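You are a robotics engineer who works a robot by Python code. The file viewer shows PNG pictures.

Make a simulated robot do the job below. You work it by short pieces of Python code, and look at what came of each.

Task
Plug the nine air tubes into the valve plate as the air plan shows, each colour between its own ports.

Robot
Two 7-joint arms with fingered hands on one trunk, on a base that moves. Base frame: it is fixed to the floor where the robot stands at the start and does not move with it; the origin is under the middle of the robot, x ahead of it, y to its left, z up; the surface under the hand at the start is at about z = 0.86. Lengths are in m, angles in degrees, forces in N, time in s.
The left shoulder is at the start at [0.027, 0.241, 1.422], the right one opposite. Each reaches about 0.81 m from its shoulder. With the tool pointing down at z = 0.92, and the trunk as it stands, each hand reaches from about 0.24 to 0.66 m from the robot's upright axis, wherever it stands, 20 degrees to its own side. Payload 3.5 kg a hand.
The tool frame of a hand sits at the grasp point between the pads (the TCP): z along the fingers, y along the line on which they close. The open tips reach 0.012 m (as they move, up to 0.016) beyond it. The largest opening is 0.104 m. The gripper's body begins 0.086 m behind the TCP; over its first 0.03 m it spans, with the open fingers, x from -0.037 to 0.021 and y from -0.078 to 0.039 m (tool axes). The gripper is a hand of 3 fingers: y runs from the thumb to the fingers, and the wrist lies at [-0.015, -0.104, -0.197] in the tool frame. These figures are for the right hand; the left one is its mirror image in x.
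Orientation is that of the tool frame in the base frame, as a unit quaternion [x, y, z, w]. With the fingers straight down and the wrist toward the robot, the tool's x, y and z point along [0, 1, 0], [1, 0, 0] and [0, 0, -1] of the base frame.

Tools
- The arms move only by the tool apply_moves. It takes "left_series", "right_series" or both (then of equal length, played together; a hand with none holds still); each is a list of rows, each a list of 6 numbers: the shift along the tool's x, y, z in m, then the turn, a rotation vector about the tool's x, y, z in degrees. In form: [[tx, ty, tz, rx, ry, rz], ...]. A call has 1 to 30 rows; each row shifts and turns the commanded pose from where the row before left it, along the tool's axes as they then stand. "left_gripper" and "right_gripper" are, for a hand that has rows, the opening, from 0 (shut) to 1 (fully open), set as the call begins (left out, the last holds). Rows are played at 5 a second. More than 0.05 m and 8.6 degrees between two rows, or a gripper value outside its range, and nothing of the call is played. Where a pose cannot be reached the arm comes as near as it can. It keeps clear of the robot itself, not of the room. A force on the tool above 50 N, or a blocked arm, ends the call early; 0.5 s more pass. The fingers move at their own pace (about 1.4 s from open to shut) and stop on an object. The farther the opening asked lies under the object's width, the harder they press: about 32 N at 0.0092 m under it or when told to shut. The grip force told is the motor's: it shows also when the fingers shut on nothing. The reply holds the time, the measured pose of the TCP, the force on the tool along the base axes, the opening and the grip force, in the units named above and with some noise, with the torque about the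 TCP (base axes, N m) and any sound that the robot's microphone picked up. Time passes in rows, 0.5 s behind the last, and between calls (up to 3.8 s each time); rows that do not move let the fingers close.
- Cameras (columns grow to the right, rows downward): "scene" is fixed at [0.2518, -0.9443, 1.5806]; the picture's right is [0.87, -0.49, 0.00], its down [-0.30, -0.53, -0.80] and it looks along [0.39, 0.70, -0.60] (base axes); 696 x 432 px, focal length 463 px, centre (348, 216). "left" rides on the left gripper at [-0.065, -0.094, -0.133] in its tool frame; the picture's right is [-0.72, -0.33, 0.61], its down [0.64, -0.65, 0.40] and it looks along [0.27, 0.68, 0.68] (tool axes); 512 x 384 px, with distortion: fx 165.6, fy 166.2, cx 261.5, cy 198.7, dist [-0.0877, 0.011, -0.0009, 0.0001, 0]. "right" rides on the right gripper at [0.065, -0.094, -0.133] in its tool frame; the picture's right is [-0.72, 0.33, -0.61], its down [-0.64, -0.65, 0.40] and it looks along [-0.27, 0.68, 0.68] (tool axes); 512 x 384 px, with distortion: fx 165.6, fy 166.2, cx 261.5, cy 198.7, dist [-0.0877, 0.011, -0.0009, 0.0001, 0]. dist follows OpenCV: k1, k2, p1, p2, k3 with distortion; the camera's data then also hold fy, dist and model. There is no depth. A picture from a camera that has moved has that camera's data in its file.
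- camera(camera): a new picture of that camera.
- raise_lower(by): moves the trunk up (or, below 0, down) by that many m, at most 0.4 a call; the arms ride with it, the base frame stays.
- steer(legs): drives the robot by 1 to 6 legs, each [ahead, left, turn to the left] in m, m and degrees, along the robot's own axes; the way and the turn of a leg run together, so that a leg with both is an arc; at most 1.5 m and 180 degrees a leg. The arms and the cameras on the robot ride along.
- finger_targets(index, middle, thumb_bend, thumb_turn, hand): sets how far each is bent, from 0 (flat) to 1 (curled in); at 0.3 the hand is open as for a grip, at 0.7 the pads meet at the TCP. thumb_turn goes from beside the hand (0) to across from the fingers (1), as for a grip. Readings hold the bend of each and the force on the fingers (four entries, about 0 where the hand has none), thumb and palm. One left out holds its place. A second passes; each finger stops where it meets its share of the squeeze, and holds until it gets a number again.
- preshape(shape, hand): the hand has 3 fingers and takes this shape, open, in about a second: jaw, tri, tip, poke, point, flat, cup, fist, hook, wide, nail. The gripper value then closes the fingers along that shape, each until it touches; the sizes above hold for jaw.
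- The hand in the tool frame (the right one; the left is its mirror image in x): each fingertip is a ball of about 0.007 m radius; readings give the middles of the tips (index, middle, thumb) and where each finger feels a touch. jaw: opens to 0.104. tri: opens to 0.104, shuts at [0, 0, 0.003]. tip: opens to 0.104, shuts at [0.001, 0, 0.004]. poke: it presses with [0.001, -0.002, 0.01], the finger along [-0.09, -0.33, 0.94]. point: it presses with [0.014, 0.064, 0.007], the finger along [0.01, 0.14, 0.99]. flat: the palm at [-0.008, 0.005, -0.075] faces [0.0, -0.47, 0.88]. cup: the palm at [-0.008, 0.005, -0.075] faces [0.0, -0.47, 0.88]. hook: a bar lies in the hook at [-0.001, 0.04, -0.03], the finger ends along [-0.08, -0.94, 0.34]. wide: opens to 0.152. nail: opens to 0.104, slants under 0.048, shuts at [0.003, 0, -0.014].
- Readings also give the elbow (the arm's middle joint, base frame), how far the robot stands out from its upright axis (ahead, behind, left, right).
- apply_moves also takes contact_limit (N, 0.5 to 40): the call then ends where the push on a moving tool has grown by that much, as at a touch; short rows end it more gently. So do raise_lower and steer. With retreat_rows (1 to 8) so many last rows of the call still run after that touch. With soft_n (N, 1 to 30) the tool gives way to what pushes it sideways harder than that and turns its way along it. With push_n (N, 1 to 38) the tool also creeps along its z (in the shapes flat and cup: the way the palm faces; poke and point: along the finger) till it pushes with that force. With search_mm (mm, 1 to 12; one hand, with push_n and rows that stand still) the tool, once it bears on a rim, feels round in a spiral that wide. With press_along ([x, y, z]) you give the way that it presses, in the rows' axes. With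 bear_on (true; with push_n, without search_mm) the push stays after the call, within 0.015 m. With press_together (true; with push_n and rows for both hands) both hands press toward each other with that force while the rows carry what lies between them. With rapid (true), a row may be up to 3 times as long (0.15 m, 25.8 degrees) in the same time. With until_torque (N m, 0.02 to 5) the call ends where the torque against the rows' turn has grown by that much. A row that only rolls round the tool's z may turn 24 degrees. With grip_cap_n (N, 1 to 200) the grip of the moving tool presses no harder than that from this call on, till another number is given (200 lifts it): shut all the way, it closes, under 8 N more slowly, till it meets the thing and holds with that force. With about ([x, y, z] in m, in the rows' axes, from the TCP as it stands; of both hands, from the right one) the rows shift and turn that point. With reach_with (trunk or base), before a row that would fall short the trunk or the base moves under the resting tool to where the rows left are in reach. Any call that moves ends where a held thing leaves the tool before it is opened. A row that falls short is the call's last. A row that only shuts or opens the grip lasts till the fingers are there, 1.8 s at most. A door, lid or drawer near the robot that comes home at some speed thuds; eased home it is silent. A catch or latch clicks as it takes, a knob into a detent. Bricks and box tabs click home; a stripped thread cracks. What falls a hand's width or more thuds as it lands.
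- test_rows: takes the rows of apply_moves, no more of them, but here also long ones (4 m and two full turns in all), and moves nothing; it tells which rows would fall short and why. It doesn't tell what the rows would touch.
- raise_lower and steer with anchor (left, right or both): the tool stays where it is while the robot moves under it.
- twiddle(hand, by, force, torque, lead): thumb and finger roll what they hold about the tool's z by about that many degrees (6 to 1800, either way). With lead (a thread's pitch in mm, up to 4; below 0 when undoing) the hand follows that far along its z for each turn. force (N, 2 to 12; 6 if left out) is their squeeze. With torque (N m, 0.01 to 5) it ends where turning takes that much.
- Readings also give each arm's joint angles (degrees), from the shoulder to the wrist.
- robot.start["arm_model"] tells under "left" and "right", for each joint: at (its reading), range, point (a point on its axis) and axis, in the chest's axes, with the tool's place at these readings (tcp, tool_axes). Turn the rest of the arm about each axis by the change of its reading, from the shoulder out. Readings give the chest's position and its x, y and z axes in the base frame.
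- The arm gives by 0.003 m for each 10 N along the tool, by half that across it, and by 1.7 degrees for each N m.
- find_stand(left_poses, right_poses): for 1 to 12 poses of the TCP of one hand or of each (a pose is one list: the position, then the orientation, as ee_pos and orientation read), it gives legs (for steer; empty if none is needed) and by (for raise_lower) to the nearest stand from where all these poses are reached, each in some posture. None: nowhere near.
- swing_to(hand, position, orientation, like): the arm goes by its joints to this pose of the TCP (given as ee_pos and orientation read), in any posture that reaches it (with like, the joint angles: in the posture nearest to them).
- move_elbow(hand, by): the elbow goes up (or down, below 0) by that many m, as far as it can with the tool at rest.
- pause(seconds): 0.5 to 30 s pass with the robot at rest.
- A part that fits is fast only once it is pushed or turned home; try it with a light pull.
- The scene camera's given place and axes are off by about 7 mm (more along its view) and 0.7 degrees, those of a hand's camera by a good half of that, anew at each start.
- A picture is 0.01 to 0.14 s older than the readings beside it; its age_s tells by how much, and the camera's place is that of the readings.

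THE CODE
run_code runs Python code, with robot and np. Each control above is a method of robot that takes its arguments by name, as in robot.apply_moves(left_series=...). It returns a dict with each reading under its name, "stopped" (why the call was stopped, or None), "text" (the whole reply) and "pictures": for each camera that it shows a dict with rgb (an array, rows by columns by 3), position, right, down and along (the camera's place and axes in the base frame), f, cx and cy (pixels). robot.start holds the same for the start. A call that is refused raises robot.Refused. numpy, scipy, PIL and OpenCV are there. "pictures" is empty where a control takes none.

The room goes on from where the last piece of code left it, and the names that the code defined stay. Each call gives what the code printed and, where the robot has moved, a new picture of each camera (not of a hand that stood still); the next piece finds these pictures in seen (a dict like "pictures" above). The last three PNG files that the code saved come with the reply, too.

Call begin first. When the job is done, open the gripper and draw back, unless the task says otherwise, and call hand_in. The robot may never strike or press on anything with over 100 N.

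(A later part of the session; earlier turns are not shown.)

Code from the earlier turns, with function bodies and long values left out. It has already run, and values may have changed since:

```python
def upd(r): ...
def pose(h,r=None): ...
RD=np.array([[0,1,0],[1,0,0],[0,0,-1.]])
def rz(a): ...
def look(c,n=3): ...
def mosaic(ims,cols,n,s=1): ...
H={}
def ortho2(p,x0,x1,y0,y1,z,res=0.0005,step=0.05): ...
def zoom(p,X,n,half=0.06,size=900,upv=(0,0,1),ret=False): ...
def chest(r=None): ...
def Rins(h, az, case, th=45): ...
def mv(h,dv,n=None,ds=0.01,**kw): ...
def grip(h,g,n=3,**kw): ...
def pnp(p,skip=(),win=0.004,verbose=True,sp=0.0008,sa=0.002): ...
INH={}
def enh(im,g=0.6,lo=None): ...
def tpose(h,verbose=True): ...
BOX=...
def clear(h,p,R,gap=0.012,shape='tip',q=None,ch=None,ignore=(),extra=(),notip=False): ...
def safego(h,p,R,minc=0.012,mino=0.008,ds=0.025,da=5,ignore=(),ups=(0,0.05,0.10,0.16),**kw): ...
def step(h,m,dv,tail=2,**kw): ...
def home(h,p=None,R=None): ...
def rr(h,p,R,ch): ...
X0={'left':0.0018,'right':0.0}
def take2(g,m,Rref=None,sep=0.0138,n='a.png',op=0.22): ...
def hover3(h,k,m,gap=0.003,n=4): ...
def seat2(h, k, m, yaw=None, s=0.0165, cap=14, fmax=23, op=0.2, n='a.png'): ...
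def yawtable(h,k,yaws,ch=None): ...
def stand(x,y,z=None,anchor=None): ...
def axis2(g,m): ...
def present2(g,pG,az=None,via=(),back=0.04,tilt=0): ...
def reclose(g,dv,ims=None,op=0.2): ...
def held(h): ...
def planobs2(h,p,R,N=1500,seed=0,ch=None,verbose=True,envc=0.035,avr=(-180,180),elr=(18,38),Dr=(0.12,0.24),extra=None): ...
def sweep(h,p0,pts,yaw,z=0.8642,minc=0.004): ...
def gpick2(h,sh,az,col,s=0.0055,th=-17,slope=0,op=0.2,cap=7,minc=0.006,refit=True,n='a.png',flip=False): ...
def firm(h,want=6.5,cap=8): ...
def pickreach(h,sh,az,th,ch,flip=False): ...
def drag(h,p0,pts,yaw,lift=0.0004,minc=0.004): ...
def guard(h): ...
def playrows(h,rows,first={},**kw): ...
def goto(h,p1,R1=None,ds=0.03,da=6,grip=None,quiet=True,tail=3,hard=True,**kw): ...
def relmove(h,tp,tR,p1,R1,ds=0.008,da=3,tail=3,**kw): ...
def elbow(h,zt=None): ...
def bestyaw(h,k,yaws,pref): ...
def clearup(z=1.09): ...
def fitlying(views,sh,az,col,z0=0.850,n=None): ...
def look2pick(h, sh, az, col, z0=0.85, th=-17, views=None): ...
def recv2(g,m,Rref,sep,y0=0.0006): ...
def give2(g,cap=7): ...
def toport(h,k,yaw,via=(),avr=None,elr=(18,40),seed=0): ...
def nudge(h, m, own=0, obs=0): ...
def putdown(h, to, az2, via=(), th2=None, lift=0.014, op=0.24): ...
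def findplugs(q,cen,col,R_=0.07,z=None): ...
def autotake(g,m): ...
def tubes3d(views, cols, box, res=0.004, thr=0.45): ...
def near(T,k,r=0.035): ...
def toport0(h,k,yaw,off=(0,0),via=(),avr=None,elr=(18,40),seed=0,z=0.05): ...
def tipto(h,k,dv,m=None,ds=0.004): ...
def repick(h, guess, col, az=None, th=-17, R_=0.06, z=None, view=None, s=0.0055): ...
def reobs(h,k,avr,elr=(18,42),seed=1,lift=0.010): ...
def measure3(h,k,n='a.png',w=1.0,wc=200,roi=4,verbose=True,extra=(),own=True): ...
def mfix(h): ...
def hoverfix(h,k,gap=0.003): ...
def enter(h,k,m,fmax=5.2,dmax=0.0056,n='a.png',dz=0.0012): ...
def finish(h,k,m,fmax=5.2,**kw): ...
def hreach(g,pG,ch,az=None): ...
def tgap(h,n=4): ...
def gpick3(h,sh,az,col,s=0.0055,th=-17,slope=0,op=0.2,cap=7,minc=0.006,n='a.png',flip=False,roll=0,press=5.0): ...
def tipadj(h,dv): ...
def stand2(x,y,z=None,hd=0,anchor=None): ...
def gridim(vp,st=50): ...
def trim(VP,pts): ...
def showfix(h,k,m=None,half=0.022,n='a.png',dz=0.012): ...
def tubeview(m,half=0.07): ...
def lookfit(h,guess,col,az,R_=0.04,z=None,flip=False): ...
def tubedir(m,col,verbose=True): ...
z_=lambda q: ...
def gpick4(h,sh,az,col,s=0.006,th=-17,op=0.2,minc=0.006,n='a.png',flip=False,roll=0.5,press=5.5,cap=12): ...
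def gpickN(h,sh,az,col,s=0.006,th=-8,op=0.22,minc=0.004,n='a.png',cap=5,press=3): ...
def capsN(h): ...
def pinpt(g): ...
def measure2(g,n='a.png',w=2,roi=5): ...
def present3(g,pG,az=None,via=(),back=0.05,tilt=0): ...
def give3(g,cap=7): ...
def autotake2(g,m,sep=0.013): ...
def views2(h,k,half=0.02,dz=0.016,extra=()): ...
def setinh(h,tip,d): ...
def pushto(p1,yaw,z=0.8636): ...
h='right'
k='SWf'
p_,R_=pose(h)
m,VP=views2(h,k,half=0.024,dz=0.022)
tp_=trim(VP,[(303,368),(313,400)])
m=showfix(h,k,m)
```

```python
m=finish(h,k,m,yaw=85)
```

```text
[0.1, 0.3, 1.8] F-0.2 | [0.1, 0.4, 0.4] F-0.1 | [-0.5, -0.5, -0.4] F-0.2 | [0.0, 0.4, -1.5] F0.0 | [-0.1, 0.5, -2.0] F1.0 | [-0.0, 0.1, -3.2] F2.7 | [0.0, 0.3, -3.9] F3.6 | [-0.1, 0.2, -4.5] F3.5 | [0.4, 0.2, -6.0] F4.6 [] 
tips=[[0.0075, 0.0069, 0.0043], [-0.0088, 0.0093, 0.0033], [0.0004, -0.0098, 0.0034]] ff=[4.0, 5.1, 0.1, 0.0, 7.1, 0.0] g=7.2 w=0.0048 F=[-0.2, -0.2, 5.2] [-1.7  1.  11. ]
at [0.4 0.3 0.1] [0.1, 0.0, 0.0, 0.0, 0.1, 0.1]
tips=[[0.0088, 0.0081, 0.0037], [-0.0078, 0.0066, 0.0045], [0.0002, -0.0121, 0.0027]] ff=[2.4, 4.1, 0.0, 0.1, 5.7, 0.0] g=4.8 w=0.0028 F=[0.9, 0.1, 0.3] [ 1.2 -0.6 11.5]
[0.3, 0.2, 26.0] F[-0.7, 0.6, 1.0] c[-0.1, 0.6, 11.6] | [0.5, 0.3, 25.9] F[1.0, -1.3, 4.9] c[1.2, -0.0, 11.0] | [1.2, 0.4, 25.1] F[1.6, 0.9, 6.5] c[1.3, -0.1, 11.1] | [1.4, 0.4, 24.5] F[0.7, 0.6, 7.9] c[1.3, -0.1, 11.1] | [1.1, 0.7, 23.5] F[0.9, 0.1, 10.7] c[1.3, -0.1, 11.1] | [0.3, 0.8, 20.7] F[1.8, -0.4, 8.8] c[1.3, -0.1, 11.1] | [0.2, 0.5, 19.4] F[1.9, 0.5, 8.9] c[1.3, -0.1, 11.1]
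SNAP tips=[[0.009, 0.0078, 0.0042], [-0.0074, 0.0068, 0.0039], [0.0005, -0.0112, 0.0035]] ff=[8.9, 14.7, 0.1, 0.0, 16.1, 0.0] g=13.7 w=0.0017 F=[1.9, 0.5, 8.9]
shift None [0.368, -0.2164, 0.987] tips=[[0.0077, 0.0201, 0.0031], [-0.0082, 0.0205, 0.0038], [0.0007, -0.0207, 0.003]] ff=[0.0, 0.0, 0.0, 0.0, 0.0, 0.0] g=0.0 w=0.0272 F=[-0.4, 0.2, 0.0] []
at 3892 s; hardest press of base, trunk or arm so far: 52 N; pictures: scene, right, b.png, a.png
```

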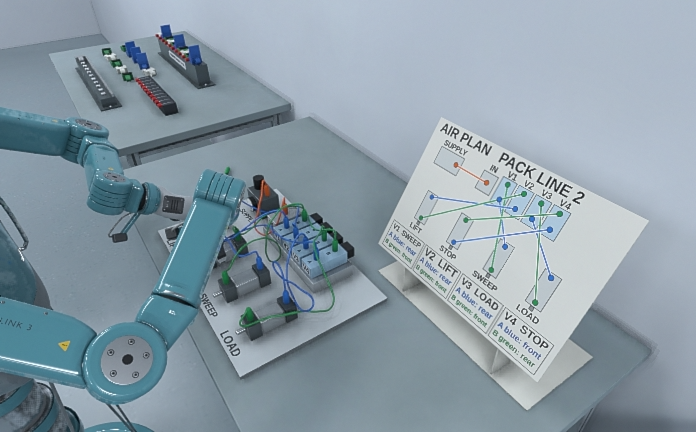

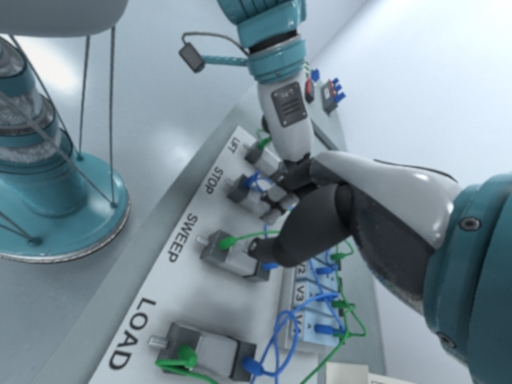

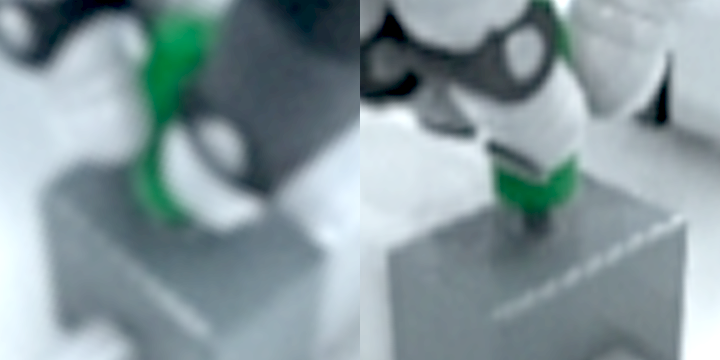

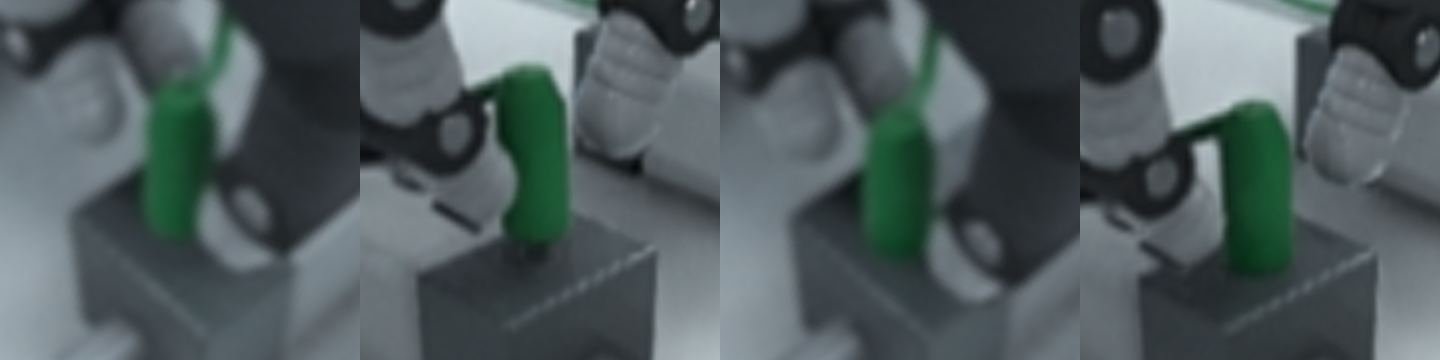

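```python
clearup(1.11)
home('right',[0.40,-0.26,1.12],Rins('right',90,2,60))
home('left',[0.40,0.06,1.12],Rins('left',-90,2,60))
stand2(0.04,-0.12,1.26,0)
k='V2B'
safego('right',[0.60,-0.20,1.02],rz(60)@RD)
qr=pnp(look('right',3))[0]; qs=look('scene',3)
safego('right',[0.54,-0.28,1.10],Rins('right',90,2,60))
safego('left',[0.62,-0.12,1.03],rz(-50)@RD)
ql=pnp(look('left',3))[0]; qs=look('scene',4)
mosaic([enh(zoom(q,H[k]+[0,0,0.012],None,0.075,650)['rgb'],0.8) for q in(qr,qs,ql)],3,'a.png')
```

```text
steer None [0.0395, -0.1189, -0.3]
[0.0759, -0.1209, 1.2581] [0.5467, 0.0804, 1.1191] [0.5437, -0.243, 1.1192]
pnp right 8/10 res 0.06 tcp shift mm [ 0.23  1.32 -0.51] rot [ 0.04 -0.03 -0.  ]
pnp left 3/5 res 0.10 tcp shift mm [-1.15  0.16 -0.02] rot [ 0.01  0.07 -0.03]
at 3919 s; hardest press of base, trunk or arm so far: 52 N; pictures: scene, right, left, a.png
```

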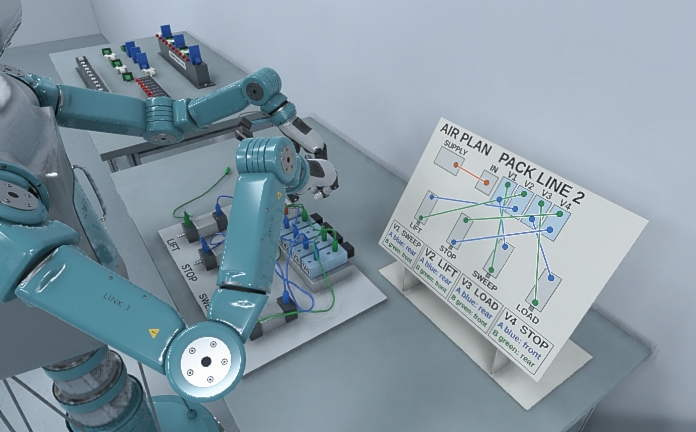

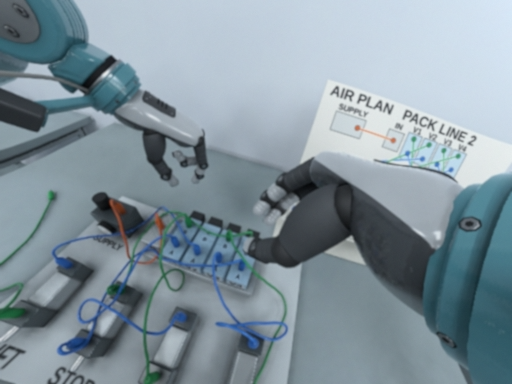

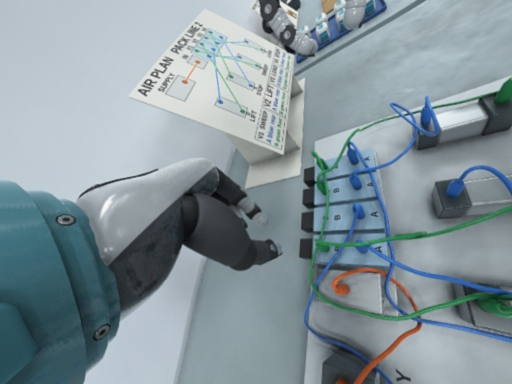

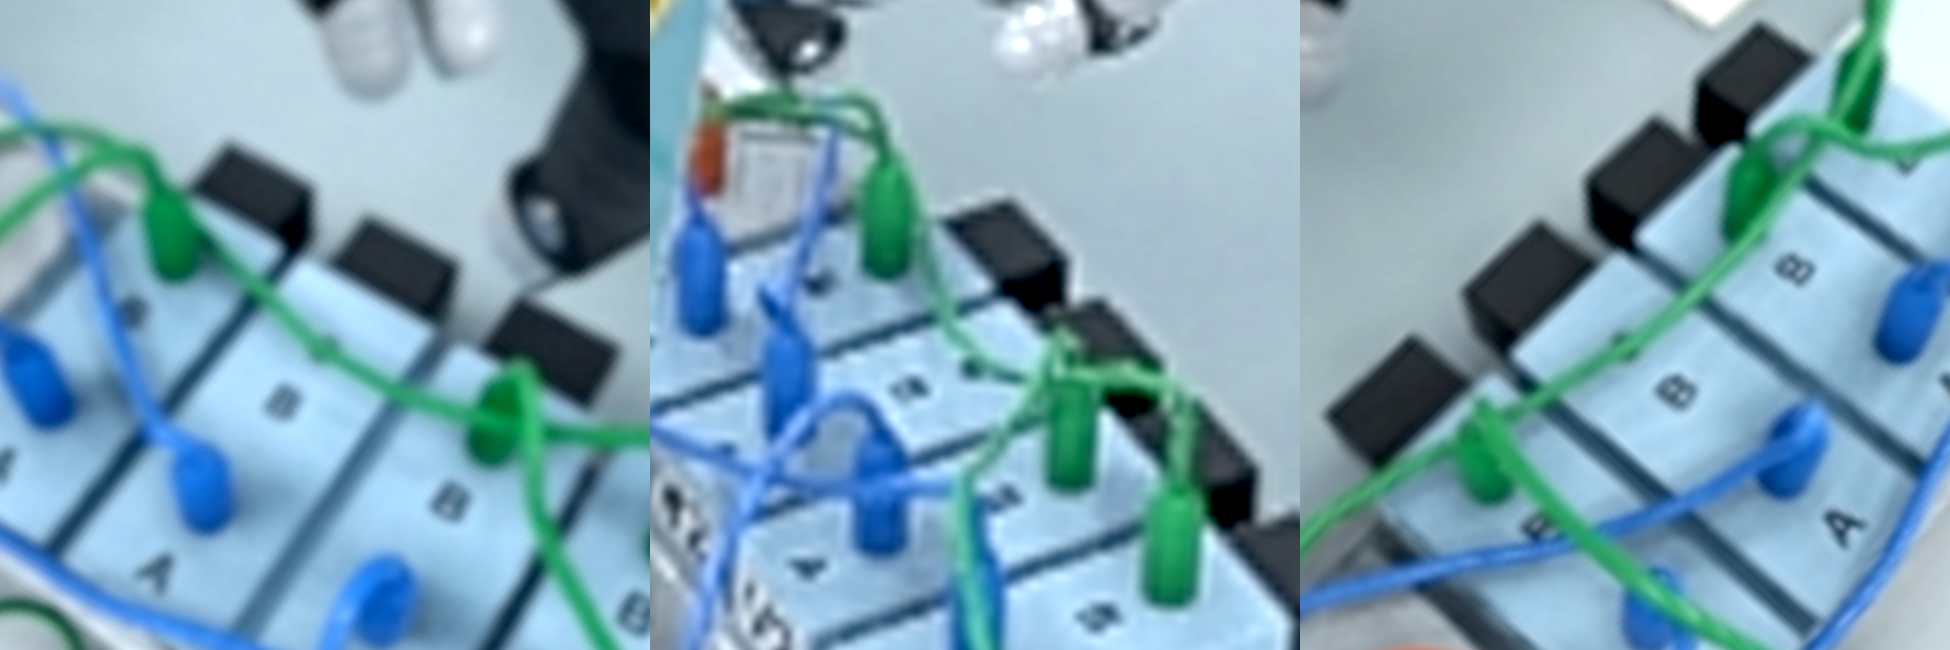

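```python
print(BOX)
T=tubes3d([ql,qr],['g','b','o'],((0.48,0.66),(-0.26,-0.01),(0.88,0.99)),res=0.0015)
X=T['g']
for y in np.arange(-0.24,-0.03,0.01):
    s=(abs(X[:,1]-y)<0.001)&(X[:,0]>0.575)
    if s.any():
        Y=X[s]; sel=[]
        for x in Y:
            if all(np.linalg.norm(x-z)>0.012 for z in sel): sel.append(x)
        print(round(y,3),[np.round(Y[np.linalg.norm(Y-z,axis=1)<0.012].mean(0)[[0,2]],3).tolist() for z in sel])
for kk in('V1B','V2B','V3B','V4B','V2A','V1A','IN'): print(kk,np.round(H[kk],4))
mosaic([ortho2(q,0.48,0.68,-0.27,0.0,0.922,0.0003,0.02) for q in(ql,qr)],2,'a.png')
```

```text
[(-0.195, 0.535, -0.835, 0.457, 0.8, 0.85, 'table'), (-0.142, 0.198, -0.441, 0.079, 0.8, 0.86, 'plate'), (0.077, 0.195, -0.325, -0.15, 0.86, 0.92, 'valves'), (0.088, 0.162, -0.142, -0.098, 0.86, 0.92, 'in'), (0.073, 0.19, -0.342, -0.094, 0.86, 0.88, 'manif'), (0.099, 0.151, -0.036, 0.044, 0.86, 0.92, 'supply'), (0.084, 0.1, -0.016, 0.022, 0.87, 0.912, 'gauge'), (0.115, 0.145, 0.013, 0.044, 0.92, 0.95, 'knob'), (0.545, 1.0, -2, 2, 0, 2.5, 'wall'), (0.232, 0.43, -0.78, -0.355, 0.85, 0.96, 'board'), (0.235, 0.43, -0.78, -0.355, 0.93, 0.99, 'board'), (0.265, 0.43, -0.78, -0.355, 0.9820000000000001, 1.042, 'board'), (0.295, 0.43, -0.78, -0.355, 1.034, 1.094, 'board'), (0.32499999999999996, 0.43, -0.78, -0.355, 1.086, 1.146, 'board'), (0.355, 0.43, -0.78, -0.355, 1.1380000000000001, 1.198, 'board'), (-0.092, 0.013, -0.02, 0.02, 0.86, 0.9, 'cyl'), (-0.118, -0.09, -0.005, 0.005, 0.874, 0.886, 'rod'), (-0.092, 0.013, -0.13999999999999999, -0.09999999999999999, 0.86, 0.9, 'cyl'), (-0.118, -0.09, -0.125, -0.11499999999999999, 0.874, 0.886, 'rod'), (-0.092, 0.013, -0.26, -0.22, 0.86, 0.9, 'cyl'), (-0.118, -0.09, -0.245, -0.235, 0.874, 0.886, 'rod'), (-0.092, 0.013, -0.38, -0.33999999999999997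, 0.86, 0.9, 'cyl'), (-0.118, -0.09, -0.365, -0.355, 0.874, 0.886, 'rod')]
-0.24 [[0.58, 0.951], [0.583, 0.947], [0.595, 0.97], [0.598, 0.963], [0.612, 0.933], [0.614, 0.929]]
-0.23 [[0.589, 0.962], [0.587, 0.97], [0.594, 0.954], [0.599, 0.934], [0.602, 0.928], [0.6, 0.944], [0.605, 0.931], [0.61, 0.927]]
-0.22 [[0.582, 0.978], [0.587, 0.971], [0.584, 0.977], [0.593, 0.951], [0.594, 0.939], [0.593, 0.963], [0.611, 0.927], [0.61, 0.932]]
-0.21 [[0.576, 0.982], [0.586, 0.961], [0.59, 0.952], [0.595, 0.942], [0.6, 0.934]]
-0.2 [[0.586, 0.955], [0.59, 0.946], [0.593, 0.938]]
-0.19 [[0.58, 0.968], [0.583, 0.959], [0.589, 0.946], [0.594, 0.933]]
-0.18 [[0.578, 0.973], [0.582, 0.961], [0.587, 0.948], [0.591, 0.937], [0.595, 0.928]]
-0.17 [[0.579, 0.974], [0.58, 0.969], [0.587, 0.952], [0.591, 0.94], [0.596, 0.928]]
-0.16 [[0.578, 0.976], [0.585, 0.959], [0.591, 0.945], [0.596, 0.933], [0.599, 0.926]]
-0.15 [[0.579, 0.976], [0.584, 0.964], [0.589, 0.952], [0.595, 0.937], [0.599, 0.928]]
-0.14 [[0.576, 0.989], [0.584, 0.969], [0.588, 0.959], [0.592, 0.946], [0.597, 0.936], [0.601, 0.927]]
-0.13 [[0.582, 0.979], [0.588, 0.937], [0.59, 0.954], [0.587, 0.969], [0.604, 0.927], [0.603, 0.932]]
-0.12 [[0.582, 0.968], [0.584, 0.968], [0.588, 0.965], [0.603, 0.928], [0.601, 0.933]]
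-0.11 [[0.596, 0.954], [0.599, 0.947], [0.608, 0.93]]
-0.1 [[0.603, 0.94], [0.606, 0.934], [0.611, 0.922], [0.617, 0.907], [0.624, 0.892], [0.626, 0.887]]
-0.09 [[0.61, 0.927], [0.613, 0.921], [0.621, 0.902], [0.625, 0.891], [0.628, 0.885]]
-0.08 [[0.614, 0.911], [0.617, 0.905], [0.626, 0.89], [0.628, 0.884]]
-0.07 [[0.614, 0.897], [0.615, 0.896]]
-0.06 [[0.608, 0.889], [0.611, 0.887]]
-0.05 [[0.585, 0.88]]
V1B [ 0.5952 -0.1264  0.9204]
V2B [ 0.5987 -0.1713  0.9204]
V3B [ 0.6022 -0.2161  0.9204]
V4B [ 0.6058 -0.261   0.9204]
V2A [ 0.5508 -0.175   0.9204]
V1A [ 0.5473 -0.1302  0.9204]
IN [ 0.5663 -0.0785  0.9204]
at 3919 s; hardest press of base, trunk or arm so far: 52 N; pictures: a.png
```

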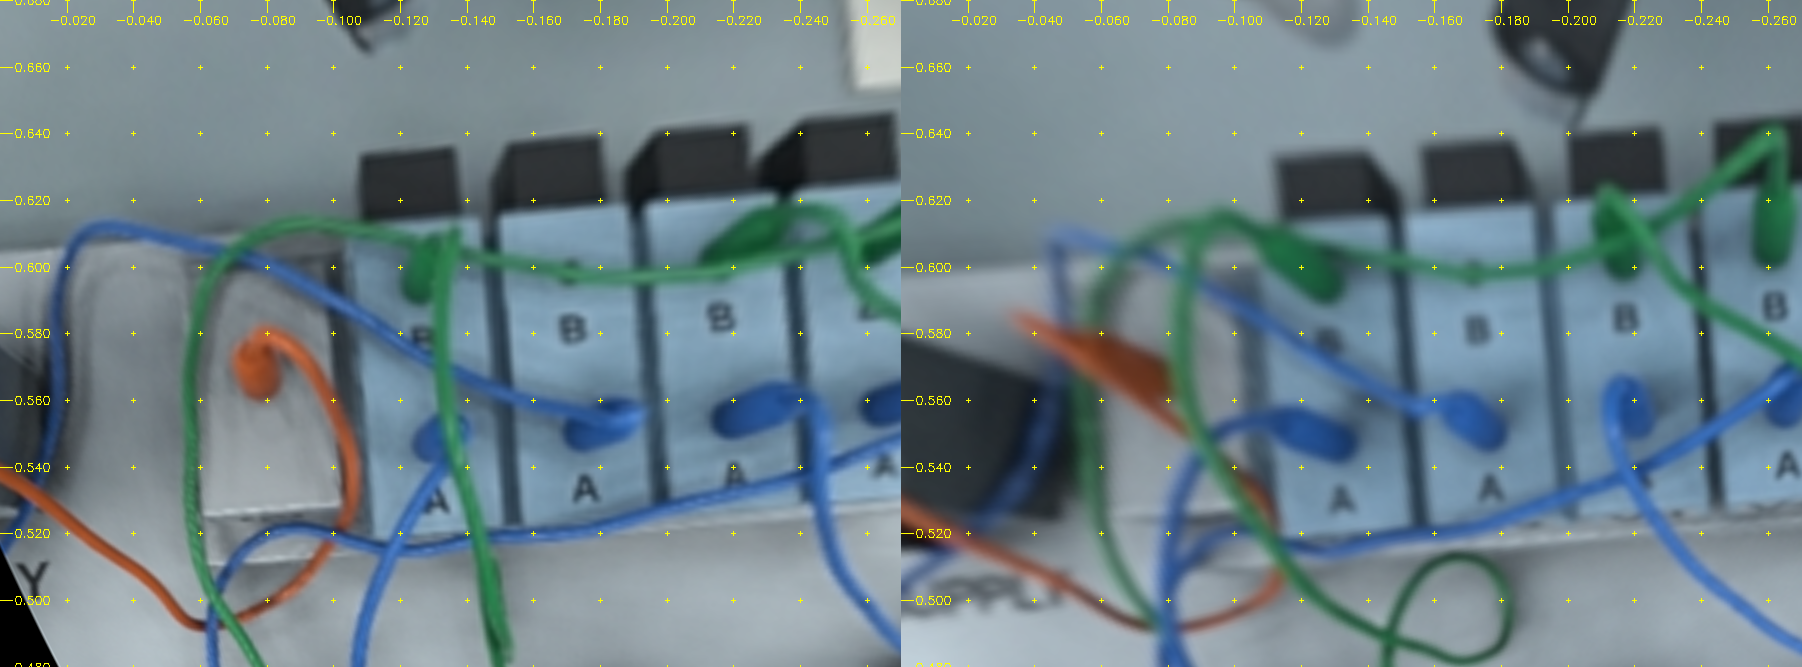

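```python
for hh,yaws in(('right',(0,20,35,50,65,90)),('left',(0,-20,-35,-50,-65,-90))):
    for yw in yaws:
        R=rz(yw)@RD
        print(hh,yw,[(clear(hh,np.r_[p,0.934],R,0.0,'tip',ignore=('valves',)),rr(hh,np.r_[p,0.934],R,chest())) for p in((0.581,-0.170),(0.60,-0.170),(0.62,-0.168))])
```

```text
right 0 [((-4.9, 'f', 'V2A'), 25), ((8.9, 'f', 'V2A'), 28), ((24.1, 'f', 'V2A'), 31)]
right 20 [((-4.7, 'f', 'V2A'), 36), ((10.2, 'f', 'V2A'), 38), ((24.8, 'f', 'V3B'), 36)]
right 35 [((-0.3, 'f', 'V2A'), 42), ((14.9, 'f', 'V2A'), 40), ((18.6, 'f', 'V3B'), 38)]
right 50 [((4.7, 'f', 'V2A'), 50), ((17.6, 'f', 'V3B'), 47), ((13.2, 'f', 'V3B'), 45)]
right 65 [((9.9, 'f', 'V2A'), 49), ((12.0, 'f', 'V3B'), 47), ((10.3, 'f', 'V3B'), 43)]
right 90 [((14.3, 'f', 'V3B'), 39), ((6.1, 'f', 'V3B'), 35), ((13.3, 'f', 'V3B'), 30)]
left 0 [((-4.9, 'f', 'V2A'), 21), ((8.9, 'f', 'V2A'), 20), ((24.1, 'f', 'V2A'), 19)]
left -20 [((1.0, 'f', 'V2A'), 27), ((13.7, 'f', 'V2A'), 25), ((18.1, 'f', 'V1B'), 24)]
left -35 [((6.1, 'f', 'V2A'), 29), ((18.1, 'f', 'V1B'), 28), ((12.4, 'f', 'V1B'), 26)]
left -50 [((10.8, 'f', 'V1A'), 31), ((12.2, 'f', 'V1B'), 29), ((8.5, 'f', 'V1B'), 27)]
left -65 [((12.7, 'f', 'V1A'), 30), ((7.3, 'f', 'V1B'), 28), ((8.1, 'f', 'V1B'), 25)]
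left -90 [((8.5, 'f', 'V1B'), 25), ((4.8, 'f', 'V1B'), 20), ((14.8, 'f', 'V1B'), 11)]
at 3919 s; hardest press of base, trunk or arm so far: 52 N; pictures: none, as the robot has not moved
```

```python
safego('left',[0.55,0.08,1.10],Rins('left',-90,2,60))
h='right'; R=rz(65)@RD
upd(robot.preshape(shape='tip',hand=h)); grip(h,0.0,4,grip_cap_n=4); off=R@[X0[h],-0.001,0]
ob=planobs2(h,H[k]+[0,0,0.03],R,avr=(-150,-60),elr=(20,42),N=1500)
p=np.r_[0.582,-0.171,0.9335]-off; safego(h,p+[0,0,0.06],R,minc=0.004)
if ob is not None: safego('left',ob[0],ob[1])
m=tpose(h,False); relmove(h,m['tp'],m['tR'],p+[0,0,0.012],R,ds=0.006)
m=tpose(h,False); r=relmove(h,m['tp'],m['tR'],p+[0,0,0.002],R,ds=0.004); print(r[h+'_force'])
for i in range(6):
    r=step(h,m,[0,0,-0.001],tail=3)
    if r[h+'_mean force'][2]>1.0: break
m=tpose(h,False); print(m['tp'],m['qa']['npnp'],r[h+'_mean force']); zt=m['tp'][2]
ql=pnp(look('left',3))[0]
mosaic([enh(zoom(q,H[k]+[0,0,0.008],None,0.05,550)['rgb'],0.8) for q in(m['qa'],ql)],2,'a.png')
```

```text
no observer 0
[-0.1, 0.1, -0.2]
[ 0.5848 -0.1715  0.9317] 7 [-0.27, -0.17, 1.98]
pnp left 3/4 res 0.07 tcp shift mm [ 0.46 -0.25 -0.17] rot [-0.   -0.03 -0.03]
at 3949 s; hardest press of base, trunk or arm so far: 52 N; pictures: scene, right, left, a.png
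```

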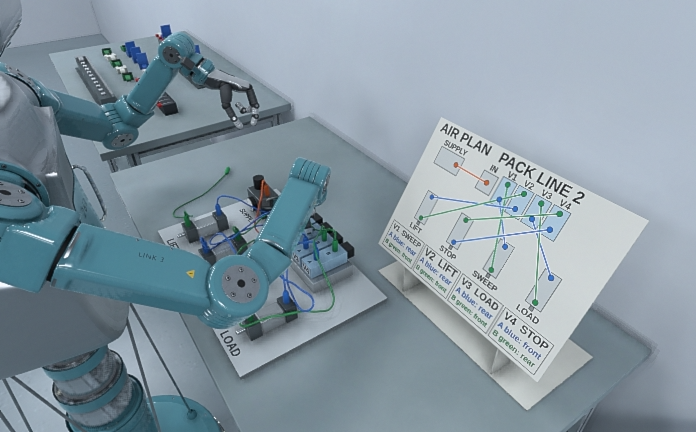

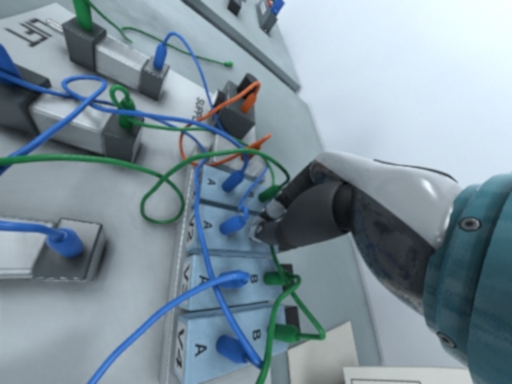

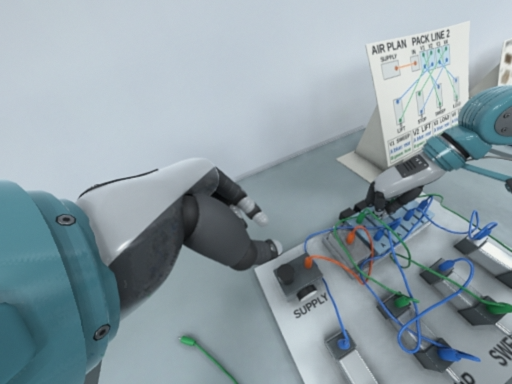

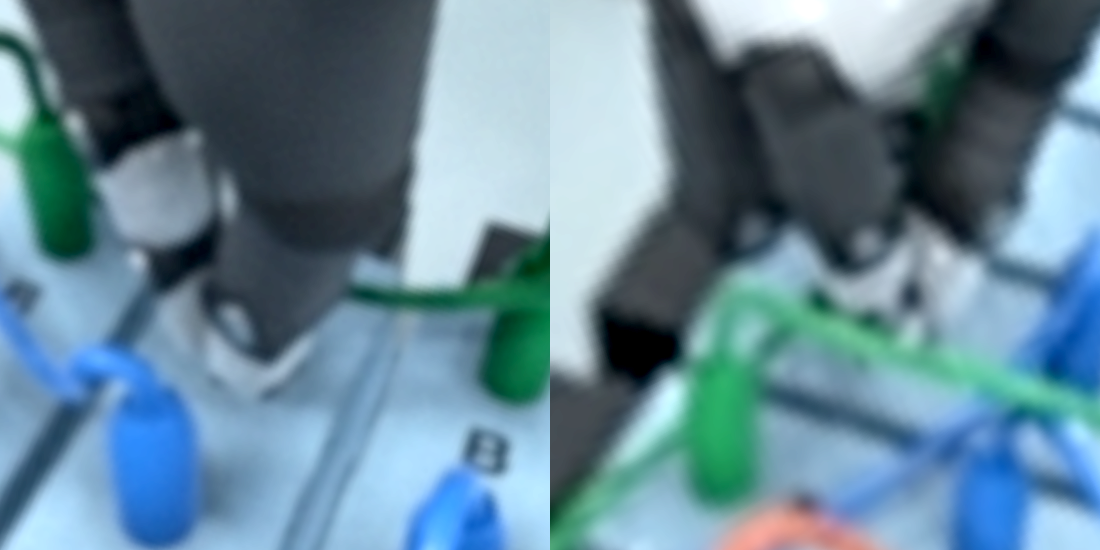

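```python
ims=[]
for x in(0.600,0.614):
    m=tpose(h,False); r=relmove(h,m['tp'],m['tR'],np.r_[x,-0.171,zt+0.0006]-off*[1,1,0],R,ds=0.004,contact_limit=5,tail=1); print(r['stopped'],r[h+'_force'],r[h+'_ee_pos'])
    ims.append(enh(zoom(tpose(h,False)['qa'],H[k]+[0,0,0.008],None,0.06,550)['rgb'],0.8))
    if r['stopped']: break
mv(h,[-0.004,0,0]); mv(h,[-0.004,0,0.012],ds=0.004); mv(h,[0,0,0.06])
m=tpose(h,False); ql=pnp(look('left',3))[0]; qs=look('scene',3)
mosaic(ims+[enh(zoom(q,H[k]+[0,0,0.008],None,0.06,550)['rgb'],0.8) for q in(m['qa'],ql,qs)],3,'a.png')
```

```text
None [-1.4, -0.2, -0.3] [0.603, -0.1736, 0.9328]
None [-0.4, -0.4, 0.9] [0.6134, -0.1699, 0.9326]
pnp left 6/6 res 0.04 tcp shift mm [ 0.44 -0.13 -0.03] rot [-0.   -0.03  0.03]
at 3963 s; hardest press of base, trunk or arm so far: 52 N; pictures: scene, right, a.png
```

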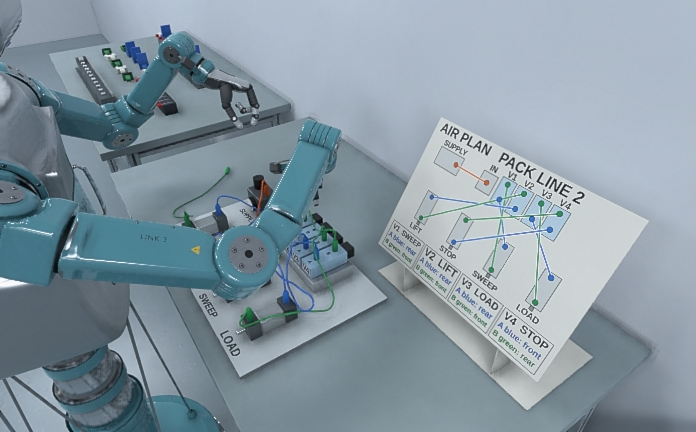

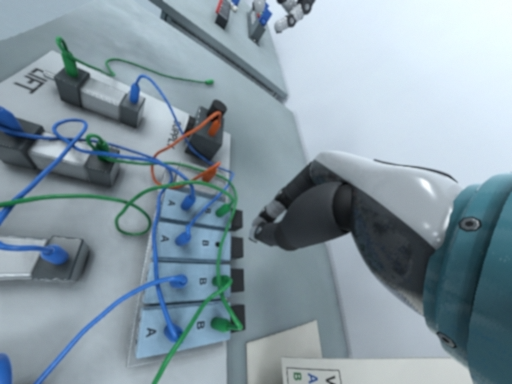

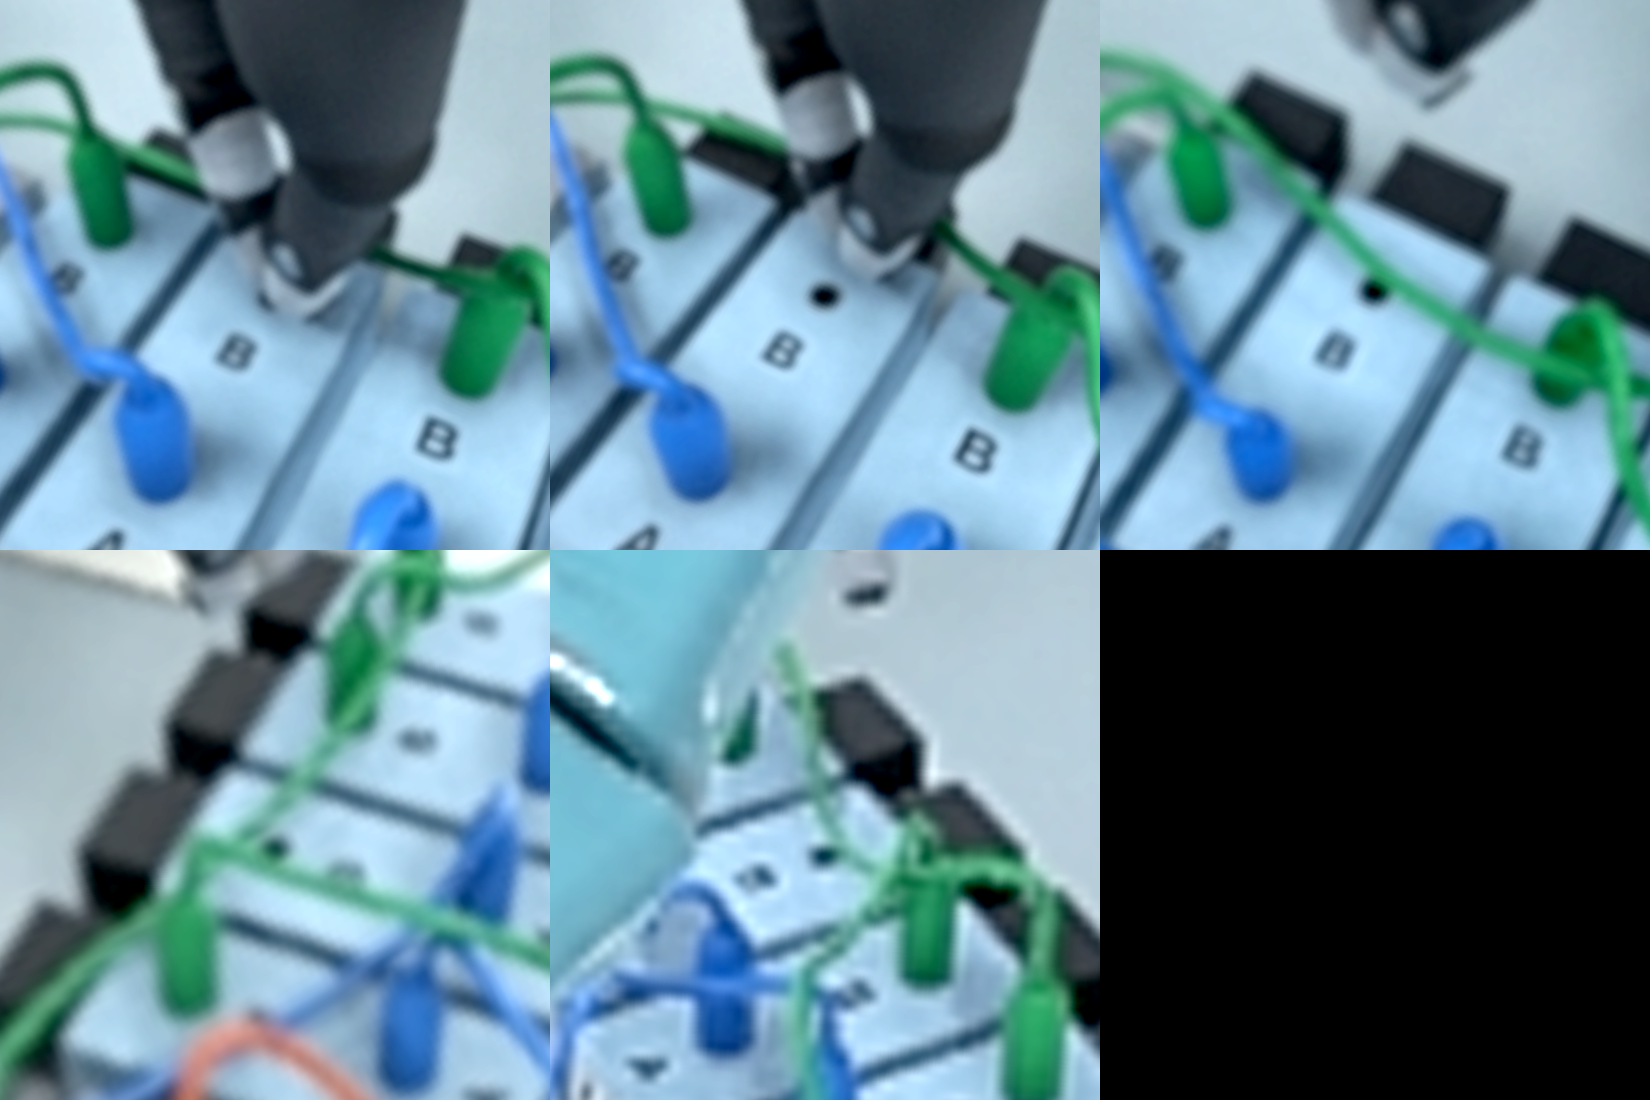

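```python
m=tpose(h,False); qr=m['qa']
mosaic([ortho2(q,0.56,0.68,-0.25,-0.04,0.922,0.00025,0.02) for q in(qr,ql)],2,'a.png')
for yw in (10,20,35,50,65):
    R=rz(yw)@RD
    print(yw,[(clear(h,np.r_[p,0.934],R,0.0,'tip',ignore=('valves',)),rr(h,np.r_[p,0.934],R,chest())) for p in((0.590,-0.162),(0.61,-0.155),(0.63,-0.135),(0.648,-0.124))])
```

```text
10 [((3.1, 'f', 'V2A'), 32), ((16.6, 'tip', 'V1B'), 33), ((2.5, 'f', 'V1B'), 29), ((11.9, 'f', 'V1B'), 26)]
20 [((2.6, 'f', 'V2A'), 37), ((18.4, 'tip', 'V1B'), 35), ((6.1, 'f', 'V1B'), 31), ((13.8, 'f', 'V1B'), 27)]
35 [((4.7, 'f', 'V2A'), 40), ((18.9, 'tip', 'V1B'), 37), ((11.8, 'f', 'V1B'), 33), ((18.9, 'f', 'V1B'), 29)]
50 [((8.7, 'f', 'V1B'), 47), ((15.3, 'f', 'V1B'), 44), ((17.0, 'f', 'V1B'), 33), ((25.2, 'f', 'V1B'), 29)]
65 [((6.0, 'f', 'V1B'), 47), ((11.1, 'f', 'V1B'), 43), ((21.4, 'tip', 'V1B'), 32), ((31.4, 'f', 'V1B'), 26)]
at 3963 s; hardest press of base, trunk or arm so far: 52 N; pictures: a.png
```

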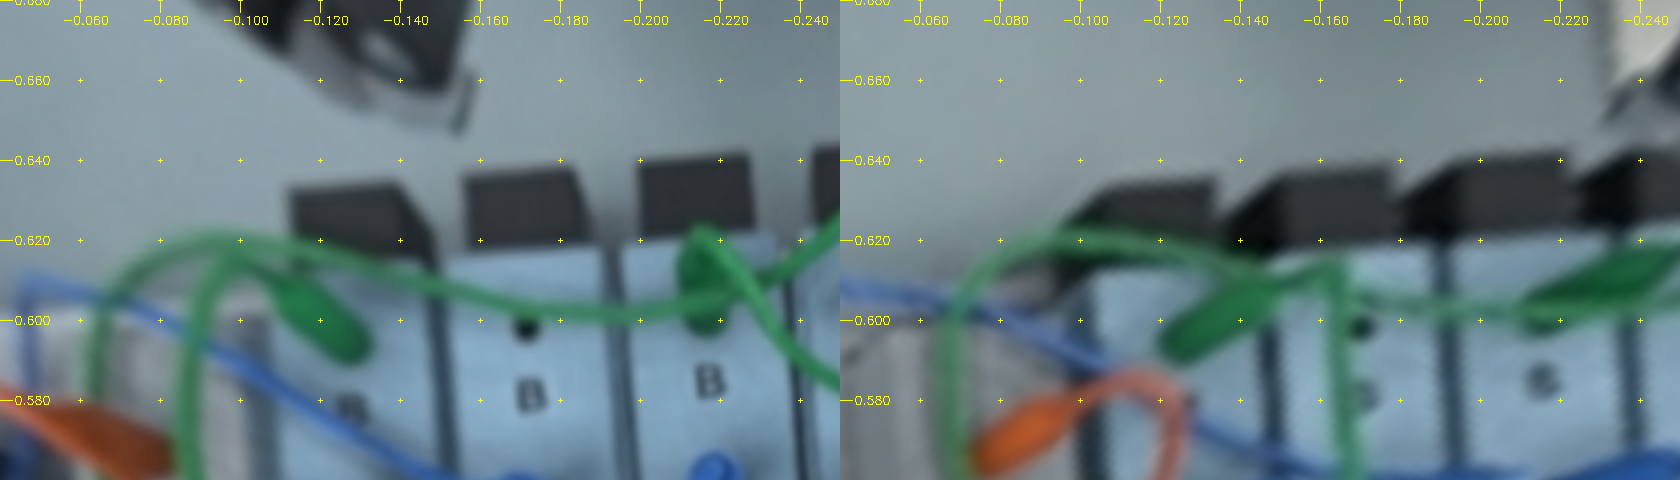

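```python
R=rz(50)@RD; off=R@[X0[h],-0.001,0]
p=np.r_[0.591,-0.164,zt+0.0008]-off*[1,1,0]
m=tpose(h,False); relmove(h,m['tp'],m['tR'],p+[0,0,0.04],R,ds=0.01)
m=tpose(h,False); relmove(h,m['tp'],m['tR'],p+[0,0,0.010],R,ds=0.006)
m=tpose(h,False); r=relmove(h,m['tp'],m['tR'],p,R,ds=0.003); print(r[h+'_force'])
ims=[]
for q_ in((0.61,-0.155,0),(0.63,-0.138,0),(0.652,-0.126,0),(0.652,-0.126,-0.012)):
    m=tpose(h,False); r=relmove(h,m['tp'],m['tR'],np.r_[q_[:2],zt+0.0008+q_[2]]-off*[1,1,0],R,ds=0.004,contact_limit=4,tail=2); print(r['stopped'],r[h+'_force'],r[h+'_ee_pos'])
    ims.append(enh(zoom(pnp(look('left',2),verbose=False)[0],[0.62,-0.14,0.925],None,0.07,550)['rgb'],0.8))
    if r['stopped']: break
m=tpose(h,False); qs=look('scene',3)
mosaic(ims+[enh(zoom(q,[0.62,-0.14,0.925],None,0.07,550)['rgb'],0.8) for q in(m['qa'],qs)],3,'a.png')
```

```text
[-0.2, 0.3, -0.4]
None [-0.7, 0.1, 0.2] [0.6104, -0.1575, 0.9331]
None [-0.5, -0.9, -0.1] [0.6303, -0.139, 0.933]
None [-2.6, -1.0, 0.8] [0.6545, -0.1278, 0.9319]
None [-0.8, -0.8, 0.4] [0.6518, -0.1282, 0.9211]
at 3985 s; hardest press of base, trunk or arm so far: 52 N; pictures: scene, right, a.png
```

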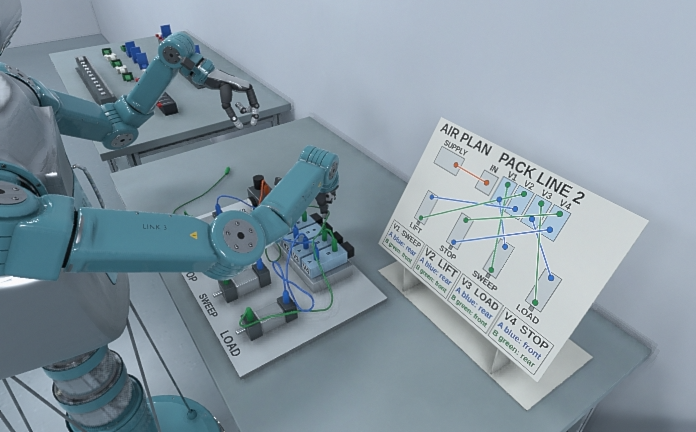

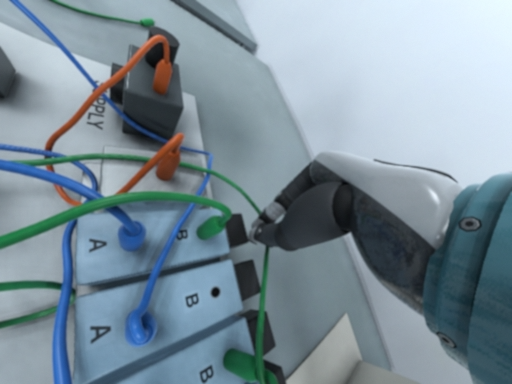

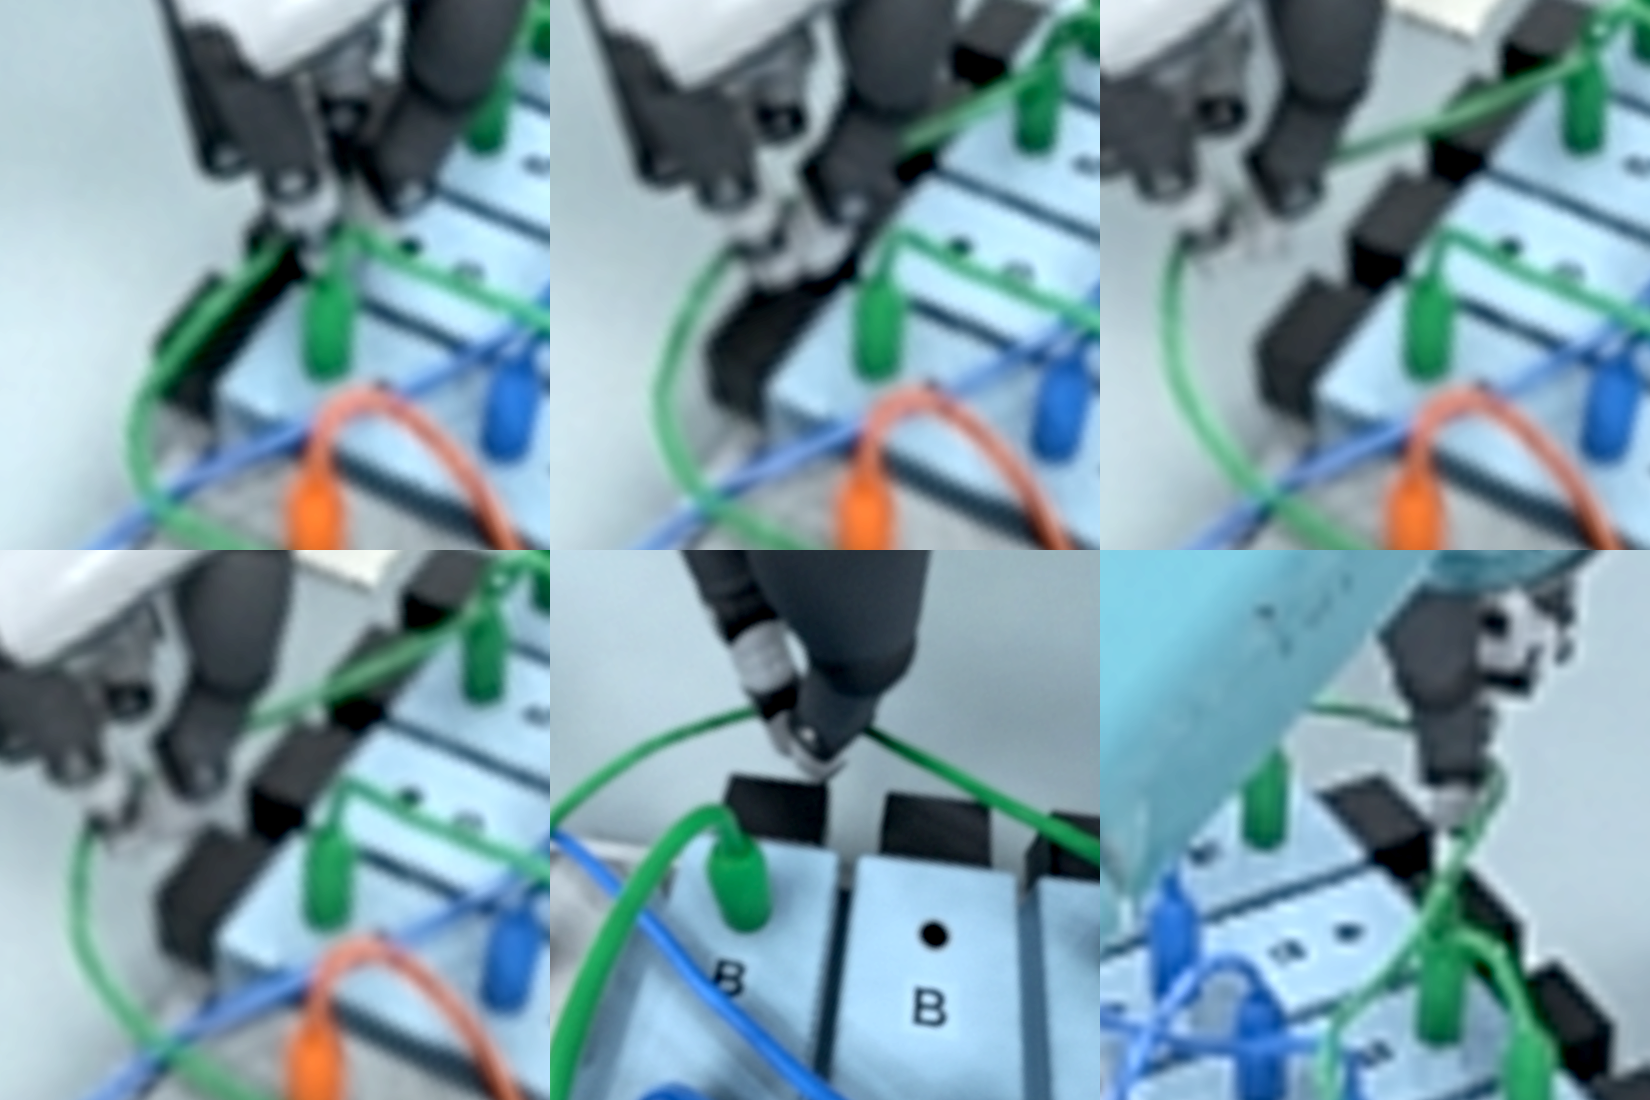

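```python
mv(h,[-0.002,0,0]); mv(h,[0,0,0.03],ds=0.002); mv(h,[-0.03,-0.03,0.06])
m=tpose(h,False); ql=pnp(look('left',3))[0]; qs=look('scene',3)
mosaic([enh(zoom(q,[0.60,-0.16,0.925],None,0.08,600)['rgb'],0.8) for q in(m['qa'],ql,qs)],3,'a.png')
mosaic([ortho2(q,0.56,0.68,-0.25,-0.04,0.922,0.00025,0.02) for q in(m['qa'],ql)],2,'b.png')
```

```text
pnp left 6/6 res 0.05 tcp shift mm [ 0.42 -0.16  0.03] rot [ 0.   -0.04  0.02]
at 3992 s; hardest press of base, trunk or arm so far: 52 N; pictures: scene, right, a.png, b.png
```

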